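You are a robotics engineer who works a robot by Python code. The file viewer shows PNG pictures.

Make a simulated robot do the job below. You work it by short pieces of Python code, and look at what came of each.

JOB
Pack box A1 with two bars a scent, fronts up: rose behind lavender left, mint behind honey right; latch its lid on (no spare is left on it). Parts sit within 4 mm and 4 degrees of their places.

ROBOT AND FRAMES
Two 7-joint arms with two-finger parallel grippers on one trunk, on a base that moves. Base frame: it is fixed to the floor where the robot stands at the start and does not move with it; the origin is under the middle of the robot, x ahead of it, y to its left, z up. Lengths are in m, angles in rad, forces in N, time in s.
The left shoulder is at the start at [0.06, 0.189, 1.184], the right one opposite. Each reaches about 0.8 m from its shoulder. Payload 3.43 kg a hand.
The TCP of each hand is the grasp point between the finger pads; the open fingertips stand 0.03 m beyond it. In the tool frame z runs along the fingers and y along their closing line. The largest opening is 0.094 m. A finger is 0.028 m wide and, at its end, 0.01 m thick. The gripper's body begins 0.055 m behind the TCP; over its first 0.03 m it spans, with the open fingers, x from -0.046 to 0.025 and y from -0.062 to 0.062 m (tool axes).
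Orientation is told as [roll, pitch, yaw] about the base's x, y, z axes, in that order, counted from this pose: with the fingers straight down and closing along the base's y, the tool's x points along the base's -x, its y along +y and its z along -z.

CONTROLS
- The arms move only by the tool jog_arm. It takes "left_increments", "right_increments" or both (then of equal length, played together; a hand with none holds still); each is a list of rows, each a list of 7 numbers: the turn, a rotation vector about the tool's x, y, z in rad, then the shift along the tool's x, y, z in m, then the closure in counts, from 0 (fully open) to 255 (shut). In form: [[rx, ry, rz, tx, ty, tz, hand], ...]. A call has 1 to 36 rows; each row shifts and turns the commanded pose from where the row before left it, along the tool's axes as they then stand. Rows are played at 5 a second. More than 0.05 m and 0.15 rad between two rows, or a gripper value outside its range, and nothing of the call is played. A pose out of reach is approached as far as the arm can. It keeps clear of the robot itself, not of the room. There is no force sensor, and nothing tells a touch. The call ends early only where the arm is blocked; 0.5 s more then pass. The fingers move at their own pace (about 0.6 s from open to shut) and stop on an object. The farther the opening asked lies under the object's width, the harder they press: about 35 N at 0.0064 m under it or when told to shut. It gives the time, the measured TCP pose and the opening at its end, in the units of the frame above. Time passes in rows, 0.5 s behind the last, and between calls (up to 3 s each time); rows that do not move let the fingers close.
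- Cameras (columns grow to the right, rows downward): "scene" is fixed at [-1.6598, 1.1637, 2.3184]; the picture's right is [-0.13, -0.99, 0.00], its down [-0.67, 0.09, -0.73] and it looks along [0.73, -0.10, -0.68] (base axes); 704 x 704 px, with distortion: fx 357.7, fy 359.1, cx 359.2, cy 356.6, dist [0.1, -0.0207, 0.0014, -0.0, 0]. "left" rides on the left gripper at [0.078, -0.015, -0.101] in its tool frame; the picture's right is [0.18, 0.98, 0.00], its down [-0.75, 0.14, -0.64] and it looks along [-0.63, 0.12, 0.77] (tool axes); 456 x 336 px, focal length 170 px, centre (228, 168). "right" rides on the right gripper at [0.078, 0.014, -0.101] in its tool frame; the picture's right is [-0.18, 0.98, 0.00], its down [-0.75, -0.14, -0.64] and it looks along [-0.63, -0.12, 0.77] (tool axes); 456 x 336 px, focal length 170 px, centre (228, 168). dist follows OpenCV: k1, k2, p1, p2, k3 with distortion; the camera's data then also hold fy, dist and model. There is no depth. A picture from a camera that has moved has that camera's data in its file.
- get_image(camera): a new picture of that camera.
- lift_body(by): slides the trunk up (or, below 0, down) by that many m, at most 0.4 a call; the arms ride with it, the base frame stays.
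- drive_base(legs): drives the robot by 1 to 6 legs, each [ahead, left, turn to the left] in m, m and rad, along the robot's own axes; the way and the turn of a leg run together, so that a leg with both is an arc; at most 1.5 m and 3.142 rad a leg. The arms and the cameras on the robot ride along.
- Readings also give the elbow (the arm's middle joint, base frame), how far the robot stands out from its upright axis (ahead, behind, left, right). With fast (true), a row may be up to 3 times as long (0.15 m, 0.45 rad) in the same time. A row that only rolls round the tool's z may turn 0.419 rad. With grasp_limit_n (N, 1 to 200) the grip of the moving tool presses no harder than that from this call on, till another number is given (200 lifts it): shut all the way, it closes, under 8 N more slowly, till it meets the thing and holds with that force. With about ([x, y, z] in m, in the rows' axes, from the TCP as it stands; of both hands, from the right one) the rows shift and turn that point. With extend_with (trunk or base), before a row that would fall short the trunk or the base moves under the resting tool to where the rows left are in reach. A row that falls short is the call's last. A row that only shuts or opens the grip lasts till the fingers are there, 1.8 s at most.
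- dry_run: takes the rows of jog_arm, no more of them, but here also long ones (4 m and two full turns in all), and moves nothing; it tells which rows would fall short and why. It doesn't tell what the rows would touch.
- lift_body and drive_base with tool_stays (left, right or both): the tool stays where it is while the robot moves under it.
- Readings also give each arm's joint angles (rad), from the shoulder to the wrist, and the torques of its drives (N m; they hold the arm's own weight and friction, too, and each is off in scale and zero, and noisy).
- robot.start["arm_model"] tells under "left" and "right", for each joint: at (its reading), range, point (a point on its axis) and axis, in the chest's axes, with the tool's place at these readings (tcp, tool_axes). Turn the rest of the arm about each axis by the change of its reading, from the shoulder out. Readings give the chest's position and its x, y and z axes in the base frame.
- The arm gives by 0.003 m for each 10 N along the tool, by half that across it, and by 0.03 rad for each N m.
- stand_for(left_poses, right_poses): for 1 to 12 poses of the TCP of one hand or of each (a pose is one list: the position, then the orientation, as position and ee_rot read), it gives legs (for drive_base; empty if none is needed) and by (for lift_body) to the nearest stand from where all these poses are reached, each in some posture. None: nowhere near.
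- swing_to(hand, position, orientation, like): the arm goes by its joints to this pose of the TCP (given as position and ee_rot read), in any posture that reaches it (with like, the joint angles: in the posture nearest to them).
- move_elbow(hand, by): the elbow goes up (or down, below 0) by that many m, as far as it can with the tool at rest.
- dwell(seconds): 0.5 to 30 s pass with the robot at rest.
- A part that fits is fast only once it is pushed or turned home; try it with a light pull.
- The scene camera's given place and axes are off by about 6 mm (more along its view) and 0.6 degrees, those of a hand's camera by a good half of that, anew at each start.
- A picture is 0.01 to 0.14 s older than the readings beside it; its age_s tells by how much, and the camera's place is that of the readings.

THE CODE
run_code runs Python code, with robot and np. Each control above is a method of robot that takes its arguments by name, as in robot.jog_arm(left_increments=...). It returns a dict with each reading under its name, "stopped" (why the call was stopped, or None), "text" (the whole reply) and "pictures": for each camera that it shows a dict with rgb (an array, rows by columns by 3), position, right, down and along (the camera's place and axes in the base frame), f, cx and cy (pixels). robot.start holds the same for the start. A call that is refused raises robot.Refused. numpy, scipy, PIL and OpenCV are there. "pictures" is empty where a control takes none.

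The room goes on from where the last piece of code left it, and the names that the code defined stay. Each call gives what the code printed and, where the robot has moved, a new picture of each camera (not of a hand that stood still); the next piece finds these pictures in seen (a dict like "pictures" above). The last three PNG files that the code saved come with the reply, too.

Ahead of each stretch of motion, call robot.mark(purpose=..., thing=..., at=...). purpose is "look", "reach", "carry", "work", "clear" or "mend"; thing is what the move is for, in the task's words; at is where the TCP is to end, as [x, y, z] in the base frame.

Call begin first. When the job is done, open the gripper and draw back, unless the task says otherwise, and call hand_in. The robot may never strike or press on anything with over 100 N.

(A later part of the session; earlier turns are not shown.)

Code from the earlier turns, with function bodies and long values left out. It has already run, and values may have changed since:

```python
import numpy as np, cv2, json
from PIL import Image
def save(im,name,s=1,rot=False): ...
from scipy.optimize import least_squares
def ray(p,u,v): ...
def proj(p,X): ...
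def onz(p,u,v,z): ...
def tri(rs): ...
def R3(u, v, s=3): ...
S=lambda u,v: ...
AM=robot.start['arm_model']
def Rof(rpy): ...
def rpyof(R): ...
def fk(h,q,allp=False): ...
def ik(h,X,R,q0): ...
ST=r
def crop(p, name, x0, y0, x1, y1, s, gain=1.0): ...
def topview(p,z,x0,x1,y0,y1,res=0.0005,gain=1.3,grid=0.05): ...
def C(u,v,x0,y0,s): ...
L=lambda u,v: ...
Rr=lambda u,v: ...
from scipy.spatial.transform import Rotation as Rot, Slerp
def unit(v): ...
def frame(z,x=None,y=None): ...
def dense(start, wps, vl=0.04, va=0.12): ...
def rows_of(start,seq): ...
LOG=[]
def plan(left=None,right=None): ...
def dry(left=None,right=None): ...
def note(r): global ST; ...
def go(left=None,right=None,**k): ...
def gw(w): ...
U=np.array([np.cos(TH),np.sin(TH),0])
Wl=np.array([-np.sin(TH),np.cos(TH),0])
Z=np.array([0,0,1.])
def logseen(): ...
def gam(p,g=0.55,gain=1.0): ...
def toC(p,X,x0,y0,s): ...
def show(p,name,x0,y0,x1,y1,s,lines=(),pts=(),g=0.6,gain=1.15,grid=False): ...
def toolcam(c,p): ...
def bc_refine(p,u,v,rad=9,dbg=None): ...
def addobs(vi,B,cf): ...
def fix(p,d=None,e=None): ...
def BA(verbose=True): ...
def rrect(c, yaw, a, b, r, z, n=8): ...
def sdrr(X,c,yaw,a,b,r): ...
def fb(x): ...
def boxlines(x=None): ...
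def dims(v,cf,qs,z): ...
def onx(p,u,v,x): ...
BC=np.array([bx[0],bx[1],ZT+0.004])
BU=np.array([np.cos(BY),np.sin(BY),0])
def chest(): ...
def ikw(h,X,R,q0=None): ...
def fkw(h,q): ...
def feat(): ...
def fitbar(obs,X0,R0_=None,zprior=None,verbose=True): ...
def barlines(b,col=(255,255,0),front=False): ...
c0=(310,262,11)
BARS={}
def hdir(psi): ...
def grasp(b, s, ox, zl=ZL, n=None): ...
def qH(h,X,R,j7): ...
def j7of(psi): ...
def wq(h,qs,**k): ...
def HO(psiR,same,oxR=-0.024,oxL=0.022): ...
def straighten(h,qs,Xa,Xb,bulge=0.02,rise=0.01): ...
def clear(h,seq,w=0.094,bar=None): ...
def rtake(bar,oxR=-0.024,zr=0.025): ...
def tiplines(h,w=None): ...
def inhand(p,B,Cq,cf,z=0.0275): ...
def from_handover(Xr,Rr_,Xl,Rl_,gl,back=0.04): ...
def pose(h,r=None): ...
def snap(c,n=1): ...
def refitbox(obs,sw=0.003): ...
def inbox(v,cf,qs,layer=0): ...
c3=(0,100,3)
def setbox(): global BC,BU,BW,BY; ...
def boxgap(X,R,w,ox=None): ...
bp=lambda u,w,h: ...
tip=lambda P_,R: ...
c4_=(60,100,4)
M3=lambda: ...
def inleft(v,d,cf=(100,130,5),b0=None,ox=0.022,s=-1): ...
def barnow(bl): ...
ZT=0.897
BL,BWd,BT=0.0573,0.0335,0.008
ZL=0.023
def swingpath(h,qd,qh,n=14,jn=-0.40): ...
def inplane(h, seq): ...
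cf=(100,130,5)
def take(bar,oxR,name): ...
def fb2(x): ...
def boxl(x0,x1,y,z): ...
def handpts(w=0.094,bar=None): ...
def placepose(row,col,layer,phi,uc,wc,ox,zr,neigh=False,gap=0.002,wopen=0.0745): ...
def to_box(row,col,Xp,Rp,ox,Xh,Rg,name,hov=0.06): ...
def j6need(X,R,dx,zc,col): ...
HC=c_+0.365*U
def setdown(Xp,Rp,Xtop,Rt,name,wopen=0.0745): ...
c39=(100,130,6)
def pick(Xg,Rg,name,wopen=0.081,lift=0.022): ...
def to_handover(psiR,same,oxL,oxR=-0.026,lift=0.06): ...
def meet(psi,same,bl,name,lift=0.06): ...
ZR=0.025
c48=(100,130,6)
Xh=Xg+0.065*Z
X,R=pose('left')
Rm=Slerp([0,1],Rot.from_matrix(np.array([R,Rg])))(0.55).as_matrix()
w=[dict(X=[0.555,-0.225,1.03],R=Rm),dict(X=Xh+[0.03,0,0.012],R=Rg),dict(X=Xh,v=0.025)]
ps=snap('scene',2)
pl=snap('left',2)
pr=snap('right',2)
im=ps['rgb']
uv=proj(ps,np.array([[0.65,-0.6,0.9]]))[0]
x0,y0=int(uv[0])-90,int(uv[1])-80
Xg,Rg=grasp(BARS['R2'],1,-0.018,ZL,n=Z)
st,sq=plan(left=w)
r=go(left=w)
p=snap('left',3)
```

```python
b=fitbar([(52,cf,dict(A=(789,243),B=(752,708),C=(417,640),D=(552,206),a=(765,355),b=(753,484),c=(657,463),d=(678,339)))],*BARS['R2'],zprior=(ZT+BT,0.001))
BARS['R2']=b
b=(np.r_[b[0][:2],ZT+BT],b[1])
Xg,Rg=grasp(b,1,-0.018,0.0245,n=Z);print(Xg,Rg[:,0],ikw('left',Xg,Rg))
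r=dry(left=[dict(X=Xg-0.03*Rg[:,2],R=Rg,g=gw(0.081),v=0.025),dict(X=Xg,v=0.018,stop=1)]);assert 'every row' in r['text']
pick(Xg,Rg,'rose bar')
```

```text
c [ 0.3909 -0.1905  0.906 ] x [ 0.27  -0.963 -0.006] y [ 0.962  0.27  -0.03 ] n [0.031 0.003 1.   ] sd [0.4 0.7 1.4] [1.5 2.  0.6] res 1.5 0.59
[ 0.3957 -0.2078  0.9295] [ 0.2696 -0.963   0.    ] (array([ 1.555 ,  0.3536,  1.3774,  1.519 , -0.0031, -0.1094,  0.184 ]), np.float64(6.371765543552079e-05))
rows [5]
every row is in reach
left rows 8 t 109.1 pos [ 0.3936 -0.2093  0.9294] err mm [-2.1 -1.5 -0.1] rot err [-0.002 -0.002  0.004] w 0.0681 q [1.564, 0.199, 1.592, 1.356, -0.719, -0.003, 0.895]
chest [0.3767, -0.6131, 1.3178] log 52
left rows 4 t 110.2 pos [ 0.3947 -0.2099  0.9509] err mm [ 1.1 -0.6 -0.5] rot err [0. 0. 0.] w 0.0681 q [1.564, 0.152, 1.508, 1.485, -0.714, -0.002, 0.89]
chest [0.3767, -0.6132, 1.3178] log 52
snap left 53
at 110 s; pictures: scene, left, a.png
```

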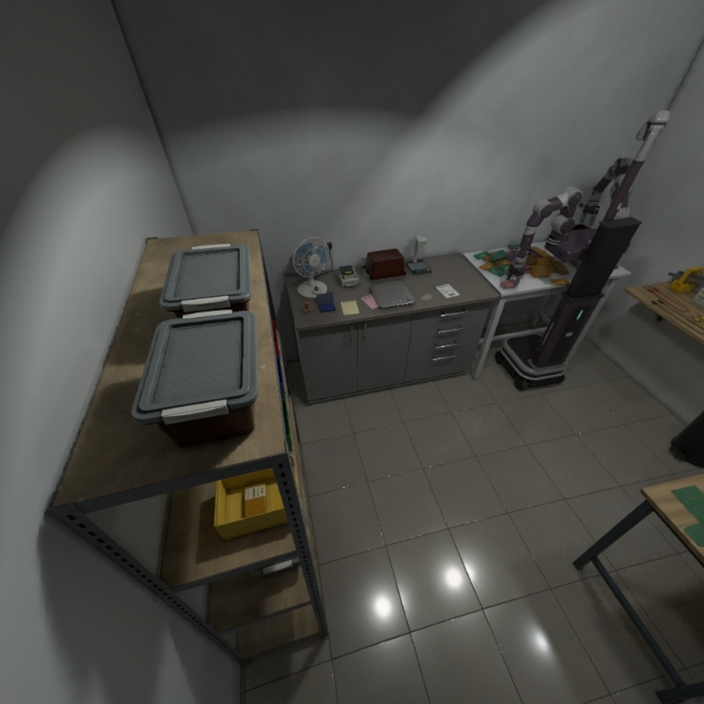

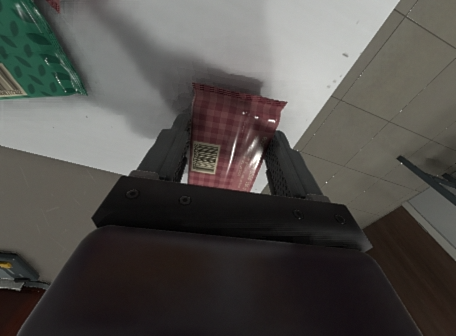

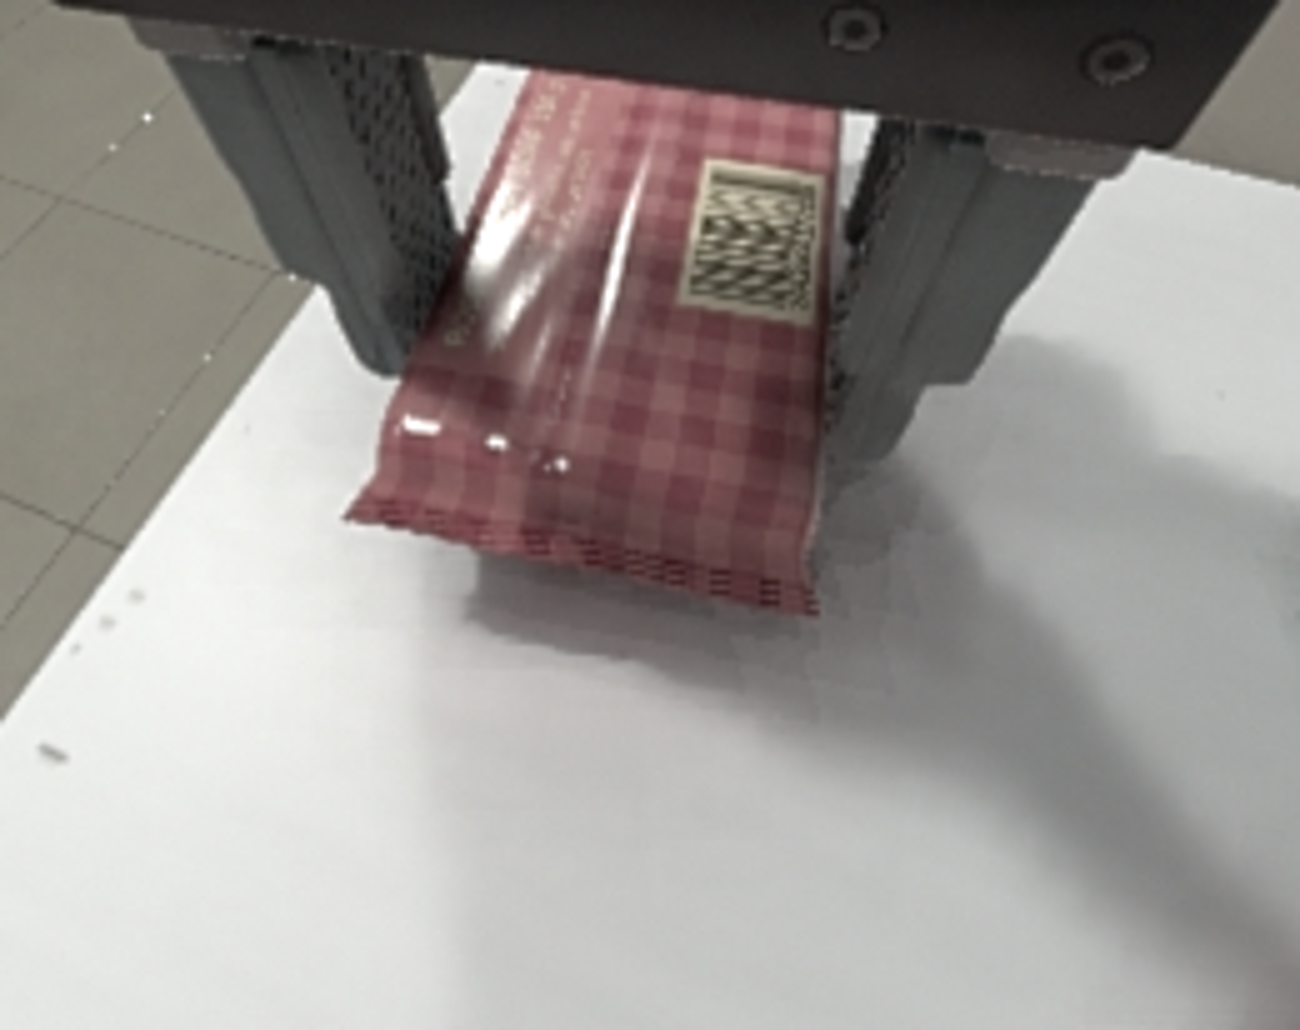

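```python
bl=inleft(53,dict(B=(820,616),C=(344,517),a=(829,176),b=(812,326),c=(678,303),d=(706,159)),ox=-0.018,s=1)
HC=np.array([HC[0],HC[1],1.21])
def lin_swing(qd,qh,n=14):
    out=[]
    for s in np.linspace(0,1,n):
        q=qd+(qh-qd)*s
        out.append(q)
    return out
XL,RL,XR,RR,jl,jr=HO(np.radians(160),False,-0.026,abs(bl[0][0]))
X,R=pose('left');Xu2=X+0.06*Z
qd=np.array(ST['left_joint angles']);qhl=qH('left',XL,RL,jl);print(qd,qhl)
qs=straighten('left',lin_swing(qd,qhl),Xu2,XL,0.03)
for q in qs:print(q.round(2),fkw('left',q)[0].round(3))
wl=wq('left',qs);wl[0].update(X=Xu2,R=R,v=0.03);wl[-1].update(X=XL,R=RL)
X,R=pose('right')
qd,_=ikw('right',X,R);XP=XR-0.05*Wl;qr=straighten('right',swingpath('right',qd,qH('right',XP,RR,jr)),X,XP)
wr=wq('right',qr[1:]);wr[-1].update(X=XP,R=RR)
for w in wr:w['g']=gw(0.086)
for q in qr:print(q.round(2),fkw('right',q)[0].round(3))
st,sq=plan(left=wl,right=wr)
cl=clear('left',sq['left'],bar=bl[0][0]);cr=clear('right',sq['right'])
print('left min z',cl[:,0].round(3),'over box',cl[:,1].min().round(3),'right min z over box',cr[:,1].round(3),'depth',max(cl[:,2].max(),cr[:,2].max()).round(3))
r=dry(left=wl,right=wr)
```

```text
c [-0.0169 -0.0012  0.0213] x [ 1.     0.019 -0.023] y [ 0.019 -1.    -0.015] n [-0.024  0.015 -1.   ] sd [0.8 0.5 1. ] [2.2 1.2 0.8] res 1.4 0.69
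[ 1.564  0.152  1.508  1.485 -0.714 -0.002  0.89 ] [ 0.1207  0.6342  0.43    1.9954 -1.693  -1.5797  2.8738]
[ 1.56 -0.08  1.39  1.78 -0.71 -0.    0.89] [ 0.395 -0.209  1.011]
[ 1.54 -0.12  1.27  2.   -0.79 -0.12  1.04] [ 0.418 -0.227  1.035]
[ 1.53 -0.14  1.14  2.19 -0.86 -0.24  1.2 ] [ 0.441 -0.245  1.058]
[ 1.52 -0.15  1.03  2.36 -0.94 -0.37  1.35] [ 0.466 -0.264  1.081]
[ 1.51 -0.14  0.92  2.51 -1.02 -0.49  1.5 ] [ 0.491 -0.284  1.104]
[ 1.47 -0.31  1.01  2.57 -1.09 -0.61  1.65] [ 0.519 -0.304  1.122]
[ 1.35 -0.31  1.03  2.57 -1.17 -0.73  1.81] [ 0.552 -0.324  1.134]
[ 1.21 -0.31  1.03  2.57 -1.24 -0.85  1.96] [ 0.583 -0.35   1.152]
[ 1.07 -0.31  1.01  2.57 -1.32 -0.97  2.11] [ 0.609 -0.381  1.176]
[ 0.92 -0.22  0.92  2.57 -1.39 -1.09  2.26] [ 0.628 -0.412  1.201]
[ 0.7   0.15  0.66  2.53 -1.47 -1.22  2.42] [ 0.655 -0.444  1.214]
[ 0.49  0.27  0.62  2.38 -1.54 -1.34  2.57] [ 0.682 -0.478  1.222]
[ 0.29  0.44  0.55  2.2  -1.62 -1.46  2.72] [ 0.708 -0.514  1.227]
[ 0.12  0.63  0.43  2.   -1.69 -1.58  2.87] [ 0.735 -0.553  1.226]
[ 0.4   0.78 -0.07  1.83 -0.1   0.74  1.18] [ 0.831 -0.922  1.124]
[0.38 0.55 0.04 2.11 0.   0.25 1.08] [ 0.83  -0.896  1.137]
[0.36 0.5  0.07 2.17 0.   0.12 1.08] [ 0.83  -0.89   1.141]
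[ 0.34  0.46  0.1   2.23  0.   -0.01  1.08] [ 0.829 -0.883  1.144]
[ 0.33  0.43  0.12  2.28  0.   -0.14  1.08] [ 0.829 -0.876  1.147]
[ 0.31  0.4   0.15  2.33  0.   -0.27  1.08] [ 0.828 -0.869  1.15 ]
[ 0.29  0.38  0.19  2.37  0.   -0.4   1.08] [ 0.828 -0.862  1.153]
[ 0.24  0.33  0.2   2.4  -0.08 -0.43  0.76] [ 0.826 -0.837  1.164]
[ 0.22  0.29  0.22  2.42 -0.27 -0.43  0.55] [ 0.822 -0.812  1.172]
[ 0.22  0.25  0.23  2.42 -0.58 -0.44  0.46] [ 0.816 -0.787  1.179]
[ 0.25  0.24  0.24  2.4  -0.97 -0.49  0.45] [ 0.809 -0.761  1.184]
[ 0.29  0.27  0.26  2.35 -1.33 -0.64  0.41] [ 0.8   -0.735  1.188]
[ 0.33  0.35  0.31  2.25 -1.58 -0.88  0.26] [ 0.789 -0.708  1.189]
[ 0.35  0.53  0.37  2.08 -1.75 -1.2   0.02] [ 0.775 -0.679  1.188]
[ 0.29  0.79  0.43  1.84 -1.86 -1.6  -0.27] [ 0.76  -0.649  1.186]
left min z [0.927 0.951 0.978 0.999 1.019 1.035 1.051 1.062 1.068 1.074 1.083 1.095 1.107 1.116 1.121 1.125 1.13  1.134 1.138 1.141 1.143 1.144 1.144 1.144 1.144 1.144
 1.144 1.144 1.144 1.144 1.144 1.144] over box 9.0 right min z over box [1.089 1.099 1.097 1.096 1.096 1.096 1.099 1.103 1.108 1.113 1.117 1.122 1.127 1.132 1.136 1.14  1.144 1.147 1.15  1.152 1.155 1.156 1.158 1.161 1.163 1.147
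 1.131 1.115 1.098 1.082 1.07  1.067] depth 0.5
rows [32, 32]
left hand would fall short: row 7, 8, 9, 10, 11, 12, 13, 14, 23 (row 7: the arm would meet the robot's body; short by 0.015 m and 0.052 rad; another posture of the arm reaches the last pose; with extend_with the robot looks for a place from which the rows are in reach)
at 110 s; pictures: scene
```

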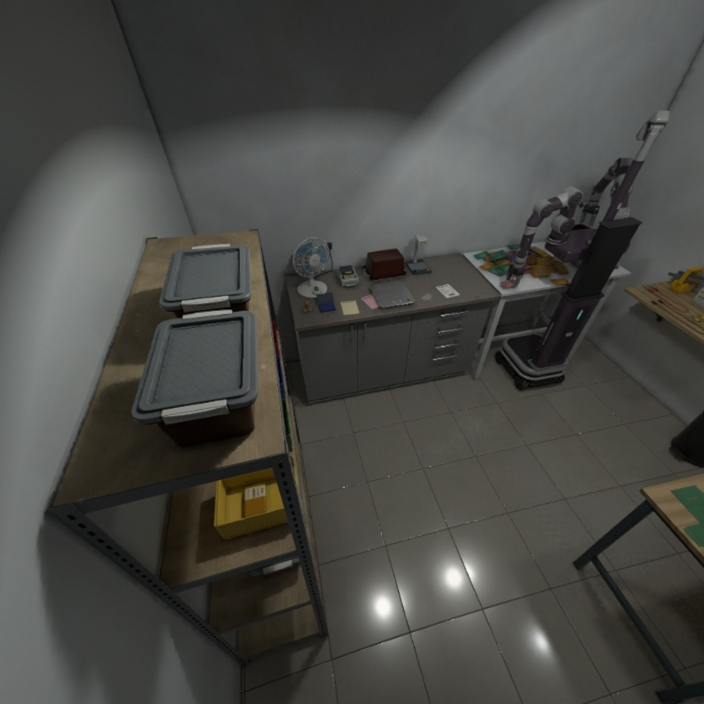

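```python
X,R=pose('left');Xu2=X+0.05*Z+0.01*U
qd=np.array(ST['left_joint angles'])
def fixpos(h,q,T):
    c,A=chest();rg=np.array(AM[h]['range'])[:4];t=A.T@(T-c)
    f=lambda x:np.r_[fk(h,np.r_[x,q[4:]])[0]-t,1e-3*(x-q[:4])]
    return np.r_[least_squares(f,np.clip(q[:4],rg[:,0]+1e-3,rg[:,1]-1e-3),bounds=(rg[:,0],rg[:,1])).x,q[4:]]
qd=np.array([1.52,0.12,1.36,1.68,-0.714,-0.03,0.89])
qs=lin_swing(qd,qhl,12)
for q in qs:print(q.round(2),fkw('left',q)[0].round(3),fkw('left',q)[1][:,2].round(2))
wl=wq('left',qs);wl[0]['v']=0.03;wl[-1].update(X=XL,R=RL)
st,sq=plan(left=wl,right=wr)
cl=clear('left',sq['left'],bar=bl[0][0]);cr=clear('right',sq['right'])
print('left min z',cl[:,0].round(3),'over box',cl[:,1].min().round(3),'right min z over box',cr[:,1].min().round(3),'depth',max(cl[:,2].max(),cr[:,2].max()).round(3))
r=dry(left=wl,right=wr)
```

```text
[ 1.52  0.12  1.36  1.68 -0.71 -0.03  0.89] [ 0.407 -0.208  0.979] [ 0.02  0.   -1.  ]
[ 1.39  0.17  1.28  1.71 -0.8  -0.17  1.07] [ 0.457 -0.178  0.987] [ 0.13  0.1  -0.99]
[ 1.27  0.21  1.19  1.74 -0.89 -0.31  1.25] [ 0.516 -0.163  0.999] [ 0.27  0.14 -0.95]
[ 1.14  0.26  1.11  1.77 -0.98 -0.45  1.43] [ 0.579 -0.165  1.015] [ 0.42  0.12 -0.9 ]
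[ 1.01  0.31  1.02  1.79 -1.07 -0.59  1.61] [ 0.64  -0.185  1.035] [ 0.57  0.04 -0.82]
[ 0.88  0.35  0.94  1.82 -1.16 -0.73  1.79] [ 0.695 -0.221  1.057] [ 0.67 -0.1  -0.73]
[ 0.76  0.4   0.85  1.85 -1.25 -0.88  1.97] [ 0.738 -0.27   1.082] [ 0.73 -0.27 -0.63]
[ 0.63  0.45  0.77  1.88 -1.34 -1.02  2.15] [ 0.767 -0.327  1.109] [ 0.72 -0.46 -0.52]
[ 0.5   0.49  0.68  1.91 -1.43 -1.16  2.33] [ 0.781 -0.389  1.138] [ 0.65 -0.65 -0.39]
[ 0.38  0.54  0.6   1.94 -1.52 -1.3   2.51] [ 0.778 -0.45   1.167] [ 0.51 -0.82 -0.26]
[ 0.25  0.59  0.51  1.97 -1.6  -1.44  2.69] [ 0.762 -0.506  1.196] [ 0.32 -0.94 -0.13]
[ 0.12  0.63  0.43  2.   -1.69 -1.58  2.87] [ 0.735 -0.553  1.226] [ 0.11 -0.99 -0.  ]
left min z [0.926 0.941 0.947 0.95  0.955 0.961 0.969 0.979 0.99  1.003 1.015 1.025 1.036 1.048 1.06  1.072 1.085 1.099 1.113 1.127 1.14  1.144 1.144 1.144 1.144 1.144
 1.144 1.144 1.144 1.144 1.144 1.144] over box 9.0 right min z over box 1.067 depth 0.511
rows [32, 32]
every row is in reach
at 110 s; pictures: scene
```

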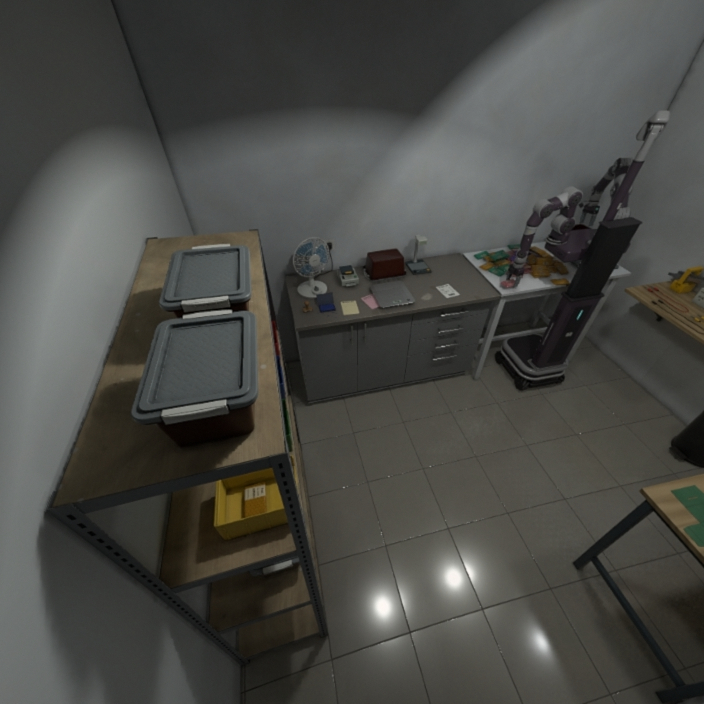

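```python
qs0=lin_swing(qd,qhl,12);qs=[]
for i,q in enumerate(qs0):
    s=i/11;T=fkw('left',q)[0]
    T=T+Z*np.interp(s,[0,0.1,0.3,0.6,1],[0.012,0.035,0.045,0.03,0])
    qs.append(fixpos('left',q,T))
wl=wq('left',qs);wl[0]['v']=0.03;wl[-1].update(X=XL,R=RL)
st,sq=plan(left=wl,right=wr)
cl=clear('left',sq['left'],bar=bl[0][0]);cr=clear('right',sq['right'])
print('left min z',cl[:,0].round(3))
r=dry(left=wl,right=wr);assert 'every row' in r['text']
robot.mark(purpose="carry",thing="rose bar, to the right hand to turn it front up",at=[float(a) for a in XL])
r=go(left=wl,right=wr)
pl,pr=snap('left',2),snap('right',2)
bar=barnow(bl)
show(fix(pl),'a.png',100,130,360,336,5,barlines(bar),g=0.8)
show(fix(pr),'b.png',100,130,360,336,5,barlines(bar,front=True)+tiplines('left'),g=0.8)
```

```text
left min z [0.927 0.949 0.968 0.98  0.99  0.999 1.008 1.017 1.027 1.036 1.048 1.057 1.064 1.071 1.08  1.088 1.098 1.108 1.119 1.13  1.14  1.144 1.144 1.144 1.144 1.144
 1.144 1.144 1.144 1.144 1.144 1.144]
rows [32, 32]
every row is in reach
left rows 32 t 117.1 pos [ 0.734  -0.5528  1.2255] err mm [-1.3 -0.3 -0.3] rot err [ 0.002  0.001 -0.003] w 0.0681 q [0.127, 0.593, 0.466, 1.984, -1.702, -1.581, 2.89]
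right rows 32 t 117.1 pos [ 0.7613 -0.6489  1.1871] err mm [1.  0.  1.5] rot err [ 0.    -0.001  0.003] w 0.0865 q [0.281, 0.874, 0.225, 1.979, -1.852, -1.59, -0.291]
chest [0.3771, -0.6148, 1.3133] log 53
snap left 54
snap right 55
at 117 s; pictures: scene, right, left, a.png, b.png
```

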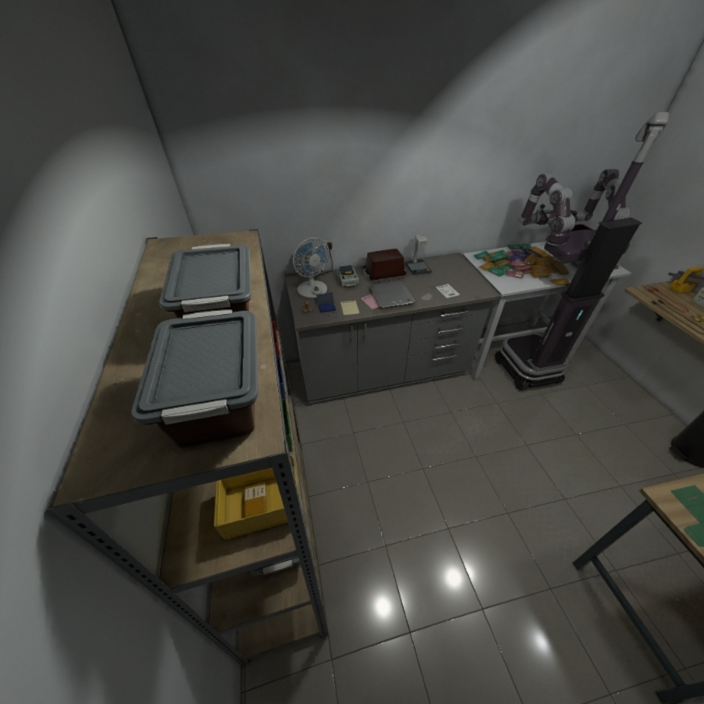

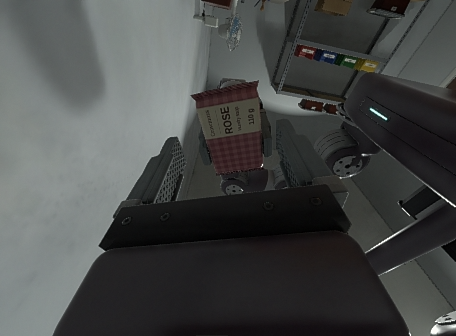

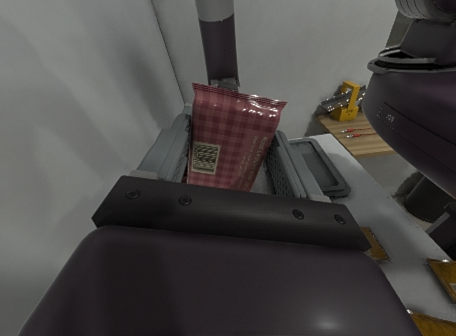

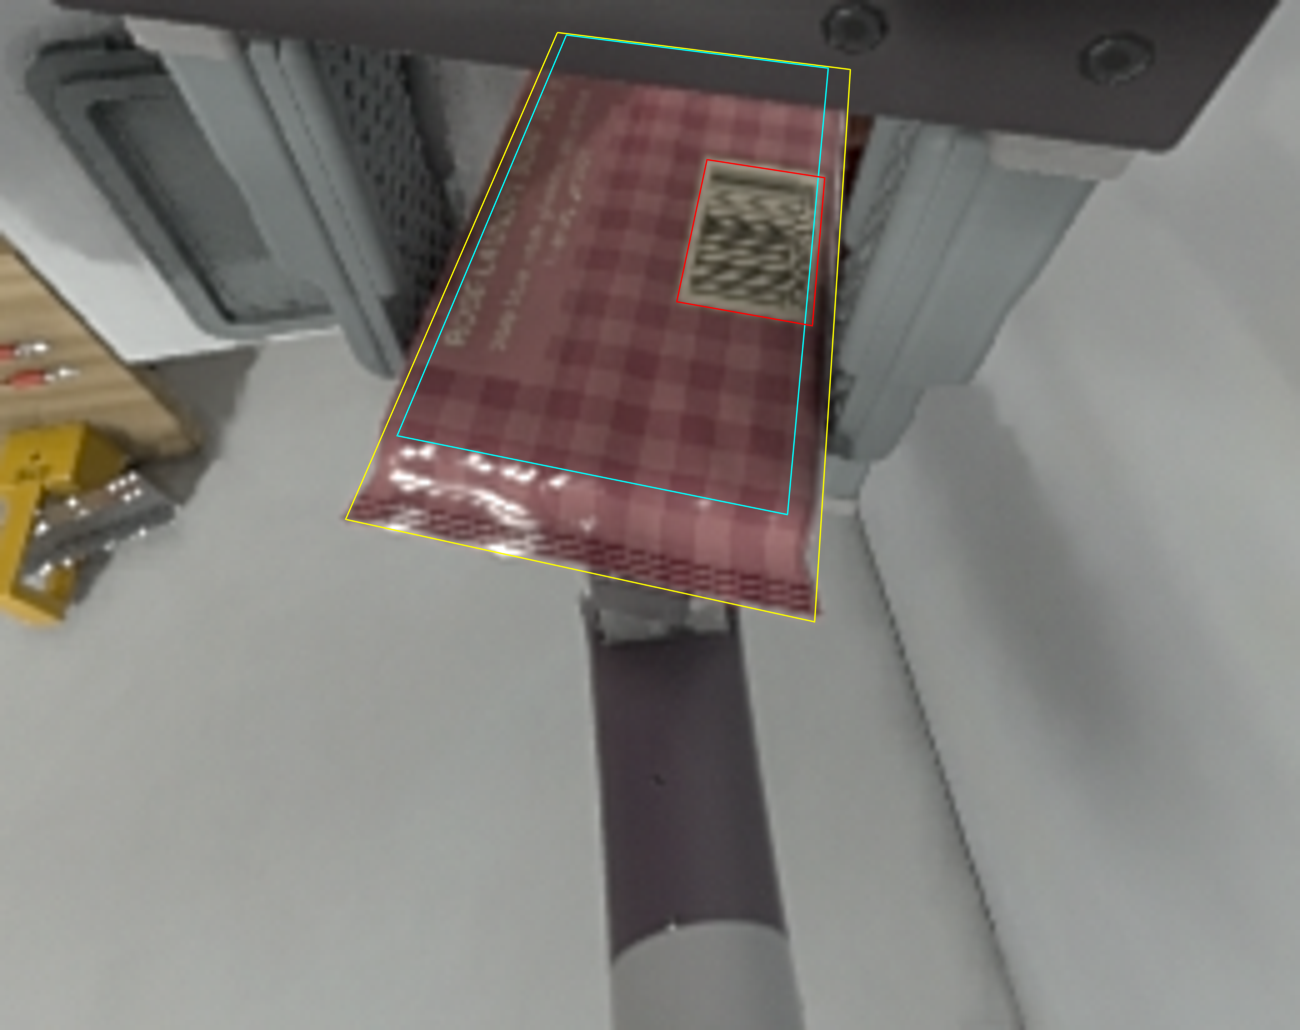

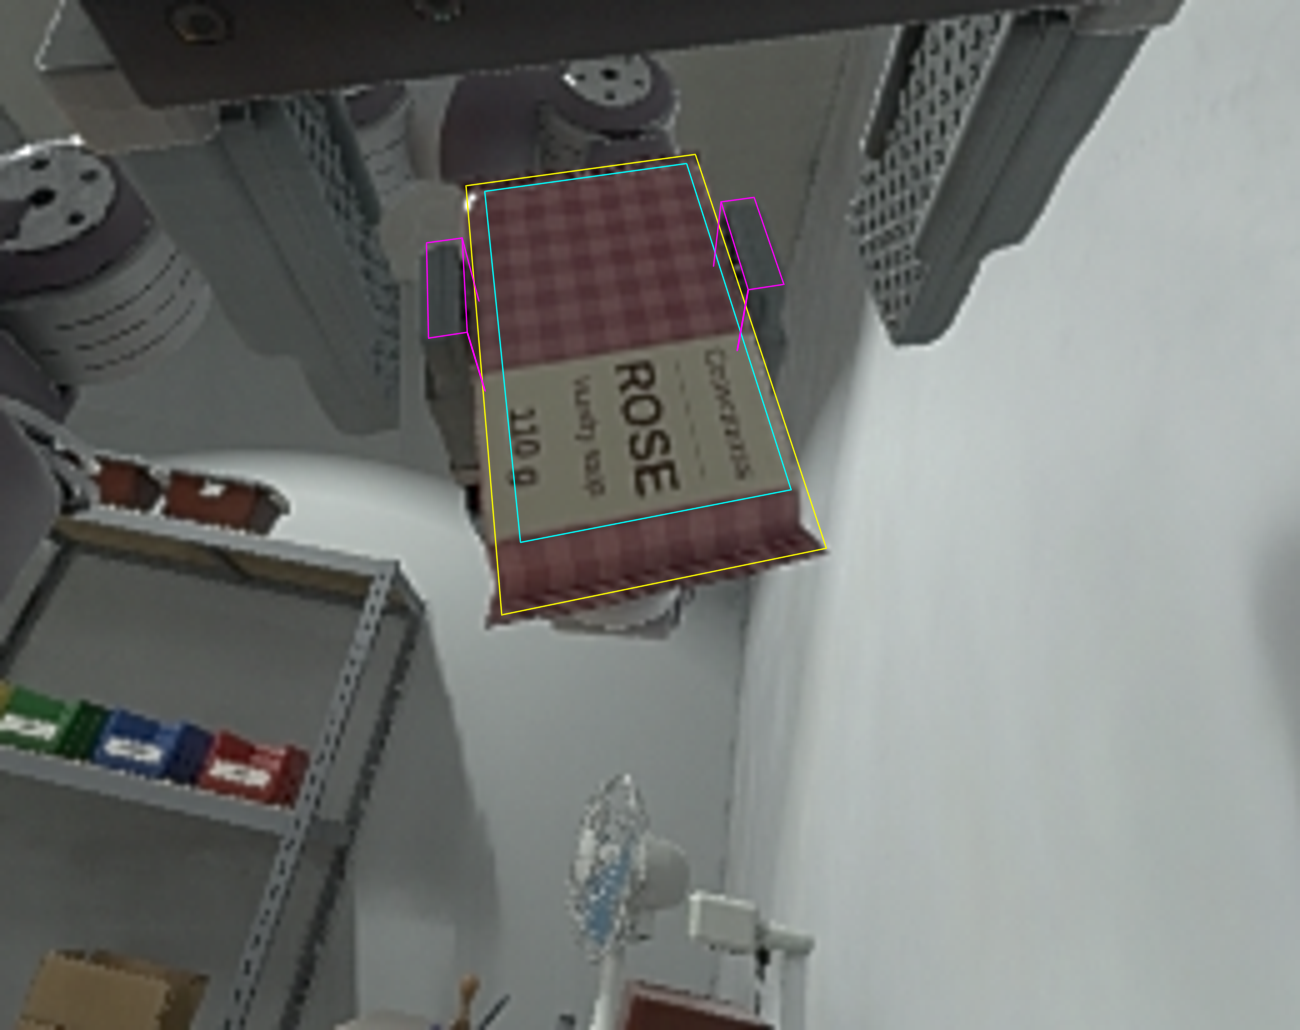

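```python
bl=(np.r_[bl[0][:2],0.0228],bl[1]);bar=barnow(bl)
p=take(bar,-0.025,'rose bar')
show(fix(p),'a.png',100,130,360,336,5,barlines(barnow(bl),front=True)+tiplines('left'),g=0.8)
show(fix(LOG[35]),'b.png',0,100,456,336,3,g=0.8)
show(fix(LOG[40]),'c.png',0,100,456,336,3,g=0.8)
```

```text
move [0.0004 0.0015 0.0505] left tcp in right [-0.0419  0.0012  0.0478]
rows [6]
every row is in reach
right rows 6 t 119.3 pos [ 0.7537 -0.5981  1.1876] err mm [-0.7  0.4  1. ] rot err [-0.    -0.001 -0.002] w 0.0683 q [0.129, 0.876, 0.26, 1.998, -1.689, -1.573, -0.342]
chest [0.3765, -0.6143, 1.3188] log 55
snap right 56
at 119 s; pictures: scene, right, a.png, b.png, c.png
```

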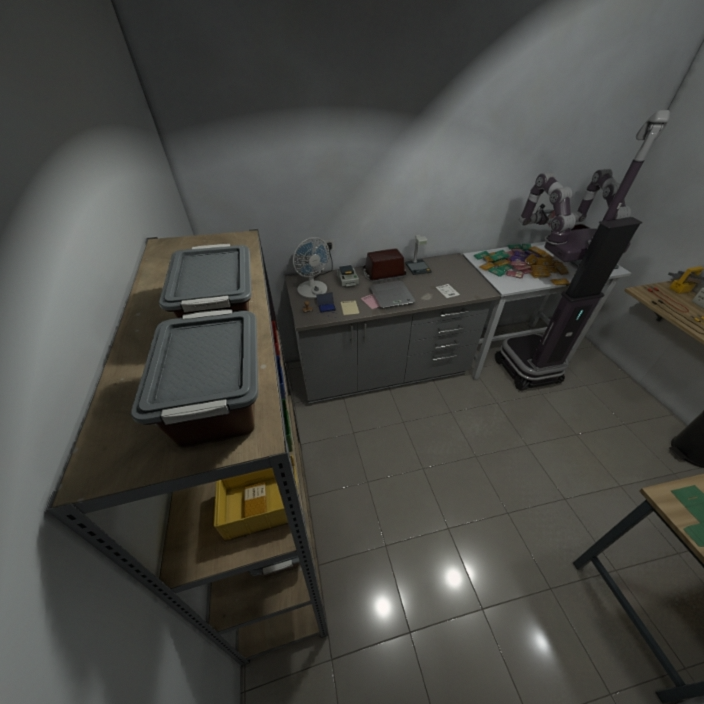

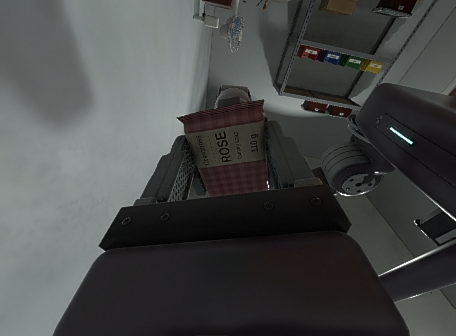

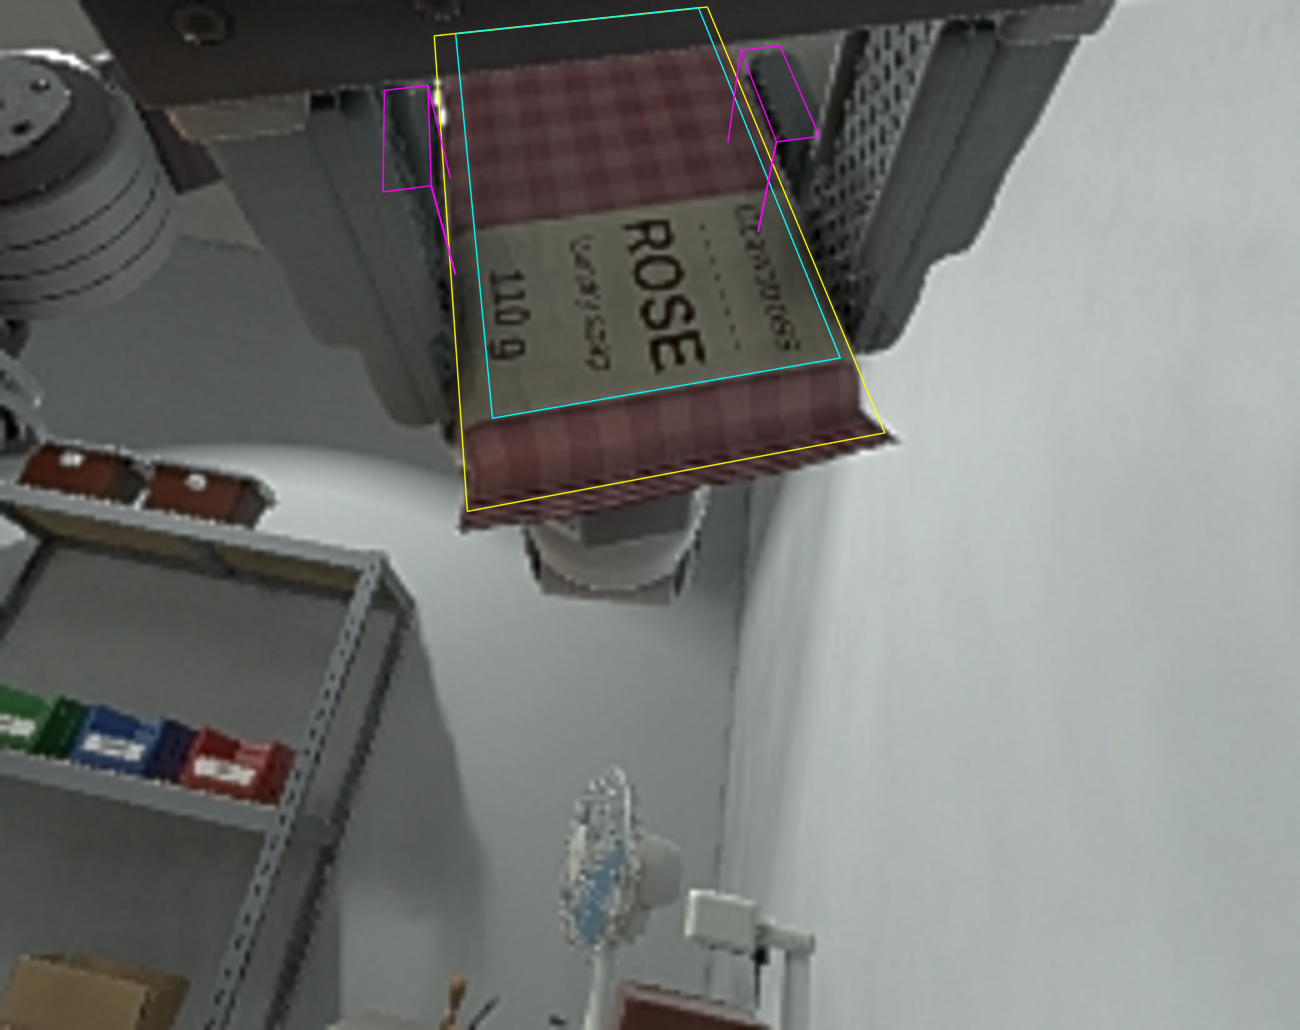

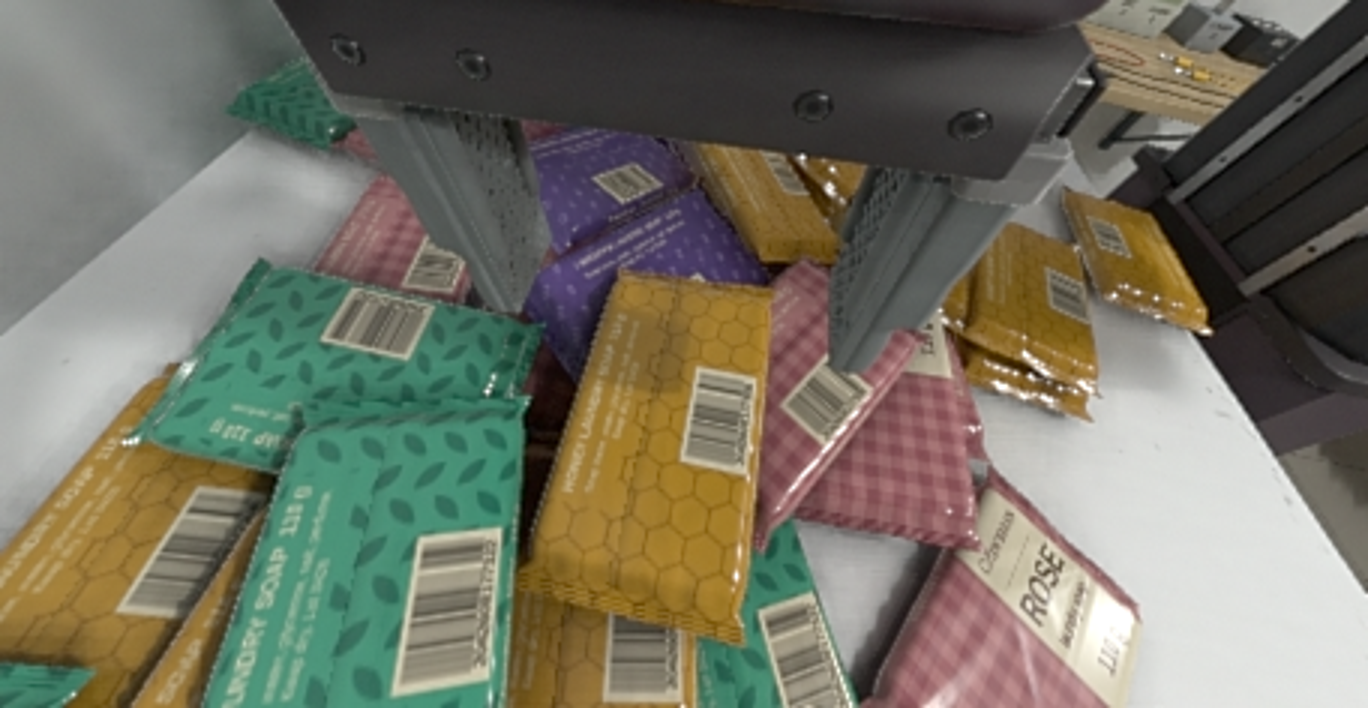

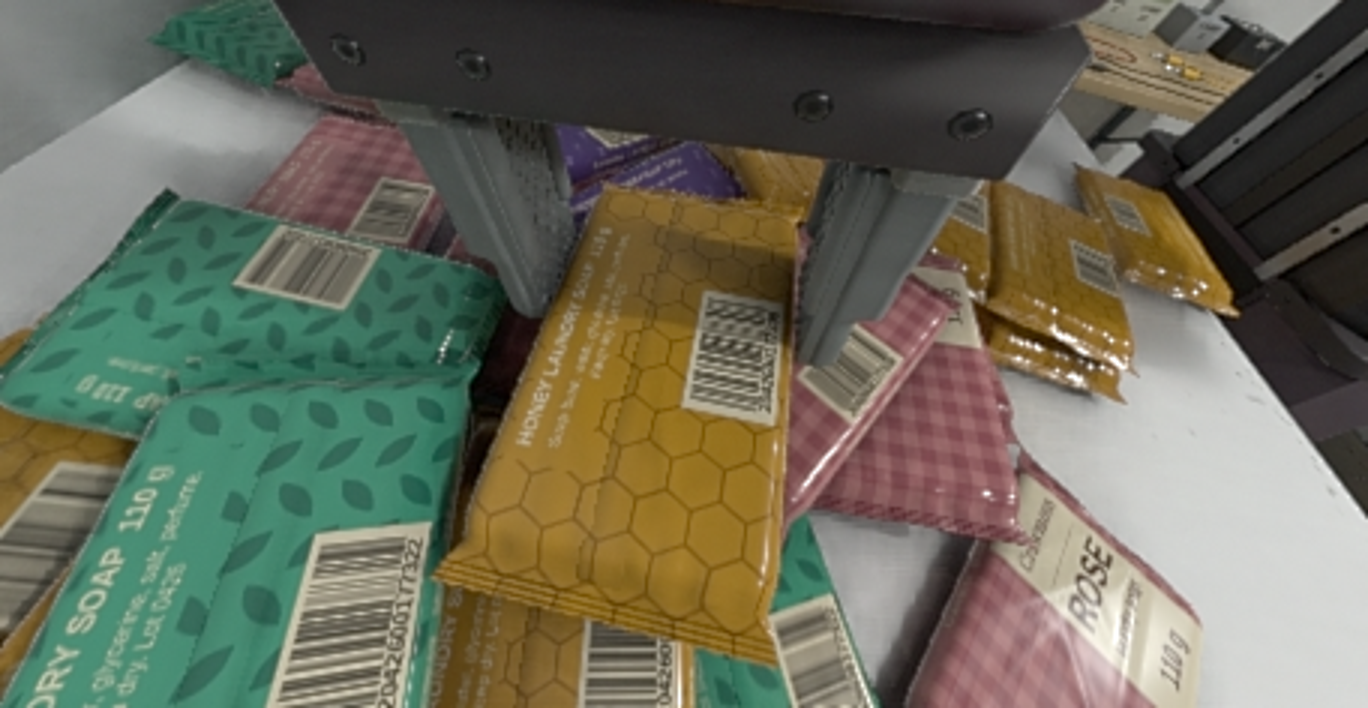

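```python
Pn=inhand(LOG[56],(460,531),(902,442),cf,ZR);ox=Pn[:,0].mean()-BL;print('ox',ox)
BARS['M8']=fitbar([(35,c3,dict(A=(529,397),D=(304,404),a=(502,528),b=(487,681),c=(390,696),d=(418,533))),(40,c3,dict(A=(478,364),D=(174,358),a=(432,521),d=(315,533)))],[0.74,-0.25,0.94])
show(fix(LOG[35]),'a.png',0,100,456,336,3,barlines(BARS['M8']),g=0.8)
for ph in(17,19,21):
    Xp,Rp,c=placepose(1,1,0,np.radians(ph),0.0325,0.0605,ox,ZR,neigh=True)
    print(ph,boxgap(Xp,Rp,0.0745,ox),ikw('right',Xp,Rp,[0.3,1,0.3,1.3,0,0.6,-1.5]),ikw('right',Xp+0.04*Z,Rp,[0.3,1,0.3,1.3,0,0.6,-1.5]))
Xg,Rg=grasp(BARS['M8'],1,0.018,ZL);print(Xg,ikw('left',Xg,Rg,[0.4,0.7,0.2,1.6,0,0.5,-2]))
```

```text
near end in tool [[ 0.0338  0.0342  0.025 ]
 [ 0.0322 -0.0369  0.025 ]]
ox -0.024300396000691914
c [ 0.7375 -0.2506  0.9387] x [-0.388  0.919 -0.065] y [-0.906 -0.394 -0.154] n [-0.168 -0.001  0.986] sd [0.9 0.5 4.2] [3.9 6.3 0.7] res 13.3 4.66
bar centre height 0.0374 free fall 0.0197
17 [[1.8, 47.2, 18.8], [12.4, 0.5, 19.7]] (array([ 0.2748,  0.9399,  0.3523,  1.7339, -0.5519, -0.1934, -1.3607]), np.float64(2.2110702016805185e-05)) (array([ 0.2749,  0.8871,  0.2134,  1.8875, -0.6732, -0.1623, -1.2375]), np.float64(3.87328930552038e-05))
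bar centre height 0.0389 free fall 0.0201
19 [[2.5, 47.2, 18.8], [12.8, 0.6, 20.1]] (array([ 0.2822,  0.8957,  0.4321,  1.7102, -0.5055, -0.2384, -1.4144]), np.float64(1.5421072216960568e-05)) (array([ 0.2824,  0.8273,  0.3202,  1.8508, -0.598 , -0.2046, -1.3197]), np.float64(2.4185322846137085e-05))
bar centre height 0.0404 free fall 0.0206
21 [[3.3, 47.2, 18.8], [13.3, 0.6, 20.6]] (array([ 0.2899,  0.8629,  0.4921,  1.6973, -0.4724, -0.286 , -1.4553]), np.float64(1.2207581246228542e-05)) (array([ 0.29  ,  0.7818,  0.4008,  1.8275, -0.5475, -0.2492, -1.3776]), np.float64(1.698018553273788e-05))
[ 0.7407 -0.2671  0.9625] (array([ 0.3721,  0.449 ,  1.1855,  1.2437,  0.5981,  0.1353, -2.2342]), np.float64(4.282274699327734e-05))
at 119 s; pictures: a.png
```

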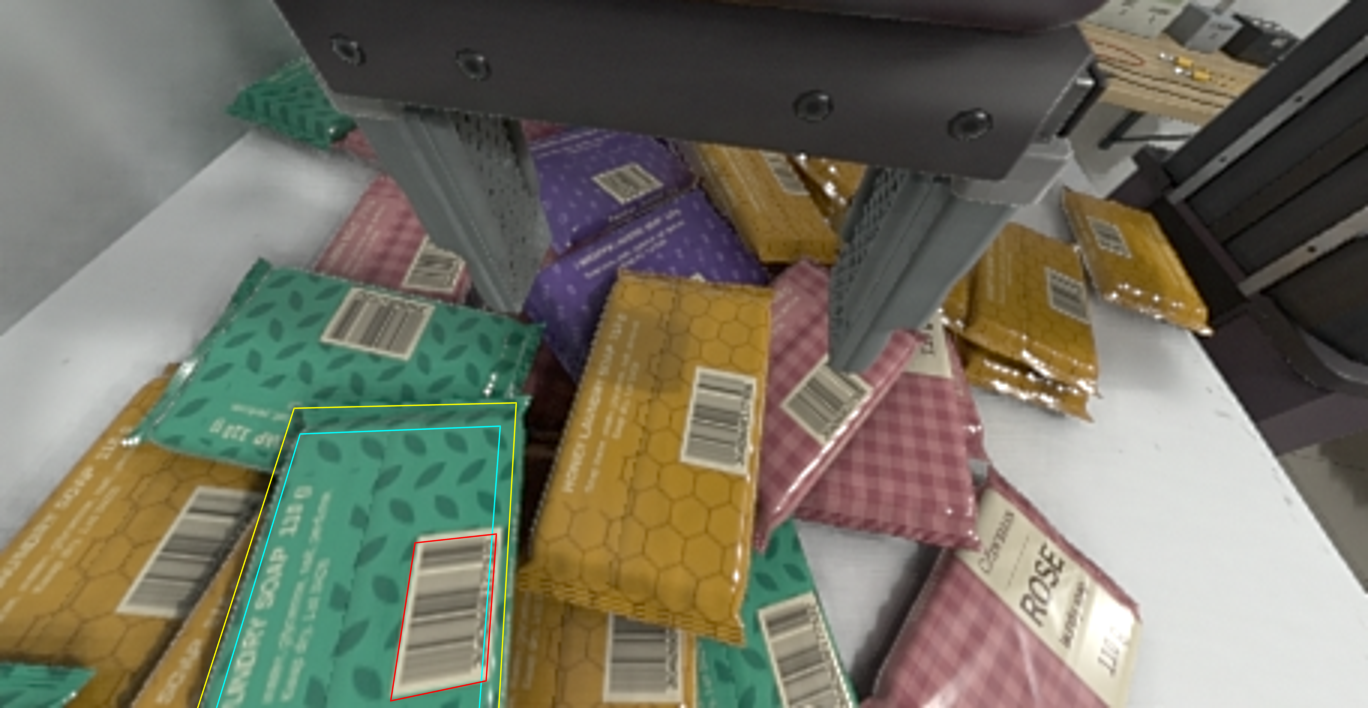

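```python
for ph,uc in((21,0.0325),(23,0.0335),(24,0.034),(25,0.0345)):
    Xp,Rp,c=placepose(1,1,0,np.radians(ph),uc,0.0605,ox,ZR,neigh=True)
    print(ph,uc,boxgap(Xp,Rp,0.0745,ox),ikw('right',Xp,Rp,[0.3,1,0.3,1.3,-0.5,-0.3,-1.5])[0].round(2))
Xp,Rp,c=placepose(1,1,0,np.radians(24),0.034,0.0605,ox,ZR,neigh=True)
Xtop=Xp+[0,0,1.125-Xp[2]];Xtop+=(0.005-(Xtop-BC)@BU)*BU;Xhov=Xp+0.04*Z-0.002*BU
X,R=pose('right');qh_,_=ikw('right',X,R);Xs=X-0.025*R[:,2]
qt,e=ikw('right',Xtop,Rp,[0.3,0.6,0.3,2.0,-0.5,-0.3,-1.4]);print(qt,e)
qr=straighten('right',lin_swing(qh_,qt,10),Xs,Xtop,0.015,0.025)
wr=[dict(hold=1)]+wq('right',qr);wr[1].update(X=Xs,R=R,T=1.0);wr[-1].update(X=Xtop,R=Rp);wr.append(dict(X=Xhov,R=Rp,v=0.03))
def left_back(Xh,Rg,gl=gw(0.086),back=0.04,js=(-2,0,2)):
    key=lambda a:round(a[1],3)+0.001*abs(a[0][6])+0.01*abs(a[0][4])
    wl=[dict(g=gl,hold=1)]
    X,R=pose('left');Xs=X-back*R[:,2];Xl=Xh+0.03*Z
    qh,_=ikw('left',Xs,R)
    best=min((ikw('left',Xl,Rg,[0.4,0.7,0.2,1.6,0,0.5,j]) for j in js),key=key);assert best[1]<1e-3
    ql=straighten('left',swingpath('left',best[0],qh),Xl,Xs,0.02)[::-1]
    wl+=wq('left',ql);wl[-1].update(X=Xl,R=Rg);wl[1].update(X=Xs,R=R,T=1.0);wl.append(dict(X=Xh))
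    print('left end',ql[-1].round(2),'twist',round(ql[-1][4]+ql[-1][6]-ql[0][4]-ql[0][6],2))
    return wl
Xg,Rg=grasp(BARS['M8'],1,0.018,ZL);Xh=Xg-0.065*Rg[:,2]
wl=left_back(Xh,Rg)
st,sq=plan(left=wl,right=wr)
print('gaps',[boxgap(X,R,0.069,ox) for X,R,g in sq['right']][-22:])
cl=clear('left',sq['left']);cr=clear('right',sq['right'],0.069,ox);print('left min',cl.min(0),'right',cr[:,1].round(3))
r=dry(left=wl,right=wr)
```

```text
bar centre height 0.0404 free fall 0.0206
21 0.0325 [[3.3, 47.2, 18.8], [13.3, 0.6, 20.6]] [ 0.29  0.86  0.49  1.7  -0.47 -0.29 -1.46]
bar centre height 0.0419 free fall 0.021
23 0.0335 [[3.1, 47.1, 18.8], [12.8, 0.7, 21.0]] [ 0.3   0.85  0.52  1.7  -0.45 -0.34 -1.49]
bar centre height 0.0426 free fall 0.0212
24 0.034 [[3.1, 47.1, 18.8], [12.5, 0.7, 21.2]] [ 0.3   0.85  0.53  1.71 -0.43 -0.36 -1.5 ]
bar centre height 0.0433 free fall 0.0215
25 0.0345 [[3.0, 47.1, 18.8], [12.3, 0.7, 21.5]] [ 0.3   0.84  0.53  1.71 -0.43 -0.39 -1.52]
bar centre height 0.0426 free fall 0.0212
[ 0.3226  0.5679  0.0517  2.2368 -0.9882 -0.1902 -0.955 ] 4.212428757459747e-05
left end [ 0.39  0.33  0.78  1.74  0.51  0.16 -2.17] twist -2.73
gaps [[None, None], [None, None], [None, None], [[74.4, 80.4, 123.9], [84.9, 13.0, 125.3]], [[21.2, 77.0, 94.9], [28.4, 9.6, 96.2]], [[14.5, 73.9, 68.9], [21.6, 6.5, 70.2]], [[12.2, 72.9, 59.9], [19.3, 5.4, 61.2]], [[12.2, 72.9, 59.9], [19.3, 5.4, 61.2]], [[12.2, 72.9, 59.9], [19.3, 5.4, 61.2]], [[12.2, 72.9, 59.9], [19.3, 5.4, 61.2]], [[12.2, 72.9, 59.9], [19.3, 5.4, 61.2]], [[12.2, 72.9, 59.9], [19.3, 5.4, 61.2]], [[12.2, 72.9, 59.9], [19.3, 5.4, 61.2]], [[12.2, 72.9, 59.9], [19.3, 5.4, 61.2]], [[12.2, 72.9, 59.9], [19.3, 5.4, 61.2]], [[12.2, 72.9, 59.9], [19.3, 5.4, 61.2]], [[12.2, 72.9, 59.9], [19.3, 5.4, 61.2]], [[12.2, 72.9, 59.9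], [19.3, 5.4, 61.2]], [[12.2, 72.9, 59.9], [19.3, 5.4, 61.2]], [[12.2, 72.9, 59.9], [19.3, 5.4, 61.2]], [[12.2, 72.9, 59.9], [19.3, 5.4, 61.2]], [[12.2, 72.9, 59.9], [19.3, 5.4, 61.2]]]
left min [0.9873 9.     0.4339] right [1.068 1.068 1.071 1.08  1.092 1.106 1.122 1.137 1.126 1.12  1.114 1.106 1.098 1.09  1.078 1.055 1.025 0.996 0.97  0.961 0.961 0.961 0.961 0.961 0.961 0.961
 0.961 0.961 0.961 0.961 0.961 0.961 0.961 0.961 0.961]
rows [35, 35]
every row is in reach
at 119 s; pictures: scene
```

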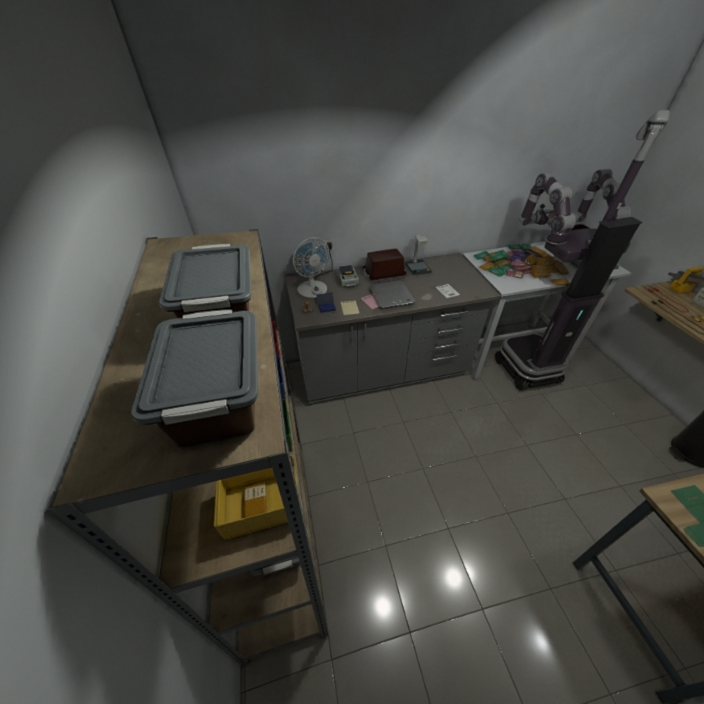

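```python
robot.mark(purpose="carry",thing="rose bar",at=[float(a) for a in Xp])
r=go(left=wl,right=wr)
pl,pr=snap('left',3),snap('right',5)
show(fix(pl),'a.png',60,100,400,336,4,barlines(BARS['M8']),g=0.8)
show(fix(pr),'b.png',0,100,456,336,3,boxlines(),g=0.5,gain=1.3)
show(fix(pr),'c.png',100,130,356,336,6,boxlines(),g=0.5,gain=1.3)
```

```text
left rows 35 t 127.0 pos [ 0.7283 -0.2679  1.0246] err mm [-1.5 -0.7 -2. ] rot err [-0.003 -0.001 -0.004] w 0.0861 q [0.394, 0.237, 1.073, 1.515, 0.469, 0.185, -2.129]
right rows 35 t 127.0 pos [ 0.8607 -0.8432  1.0053] err mm [-1.5  0.3 -1.1] rot err [ 0.002  0.001 -0.001] w 0.0682 q [0.302, 0.586, 0.712, 1.684, -0.585, -0.278, -1.349]
chest [0.378, -0.6137, 1.3132] log 56
snap left 57
snap right 58
at 127 s; pictures: scene, right, left, a.png, b.png, c.png
```

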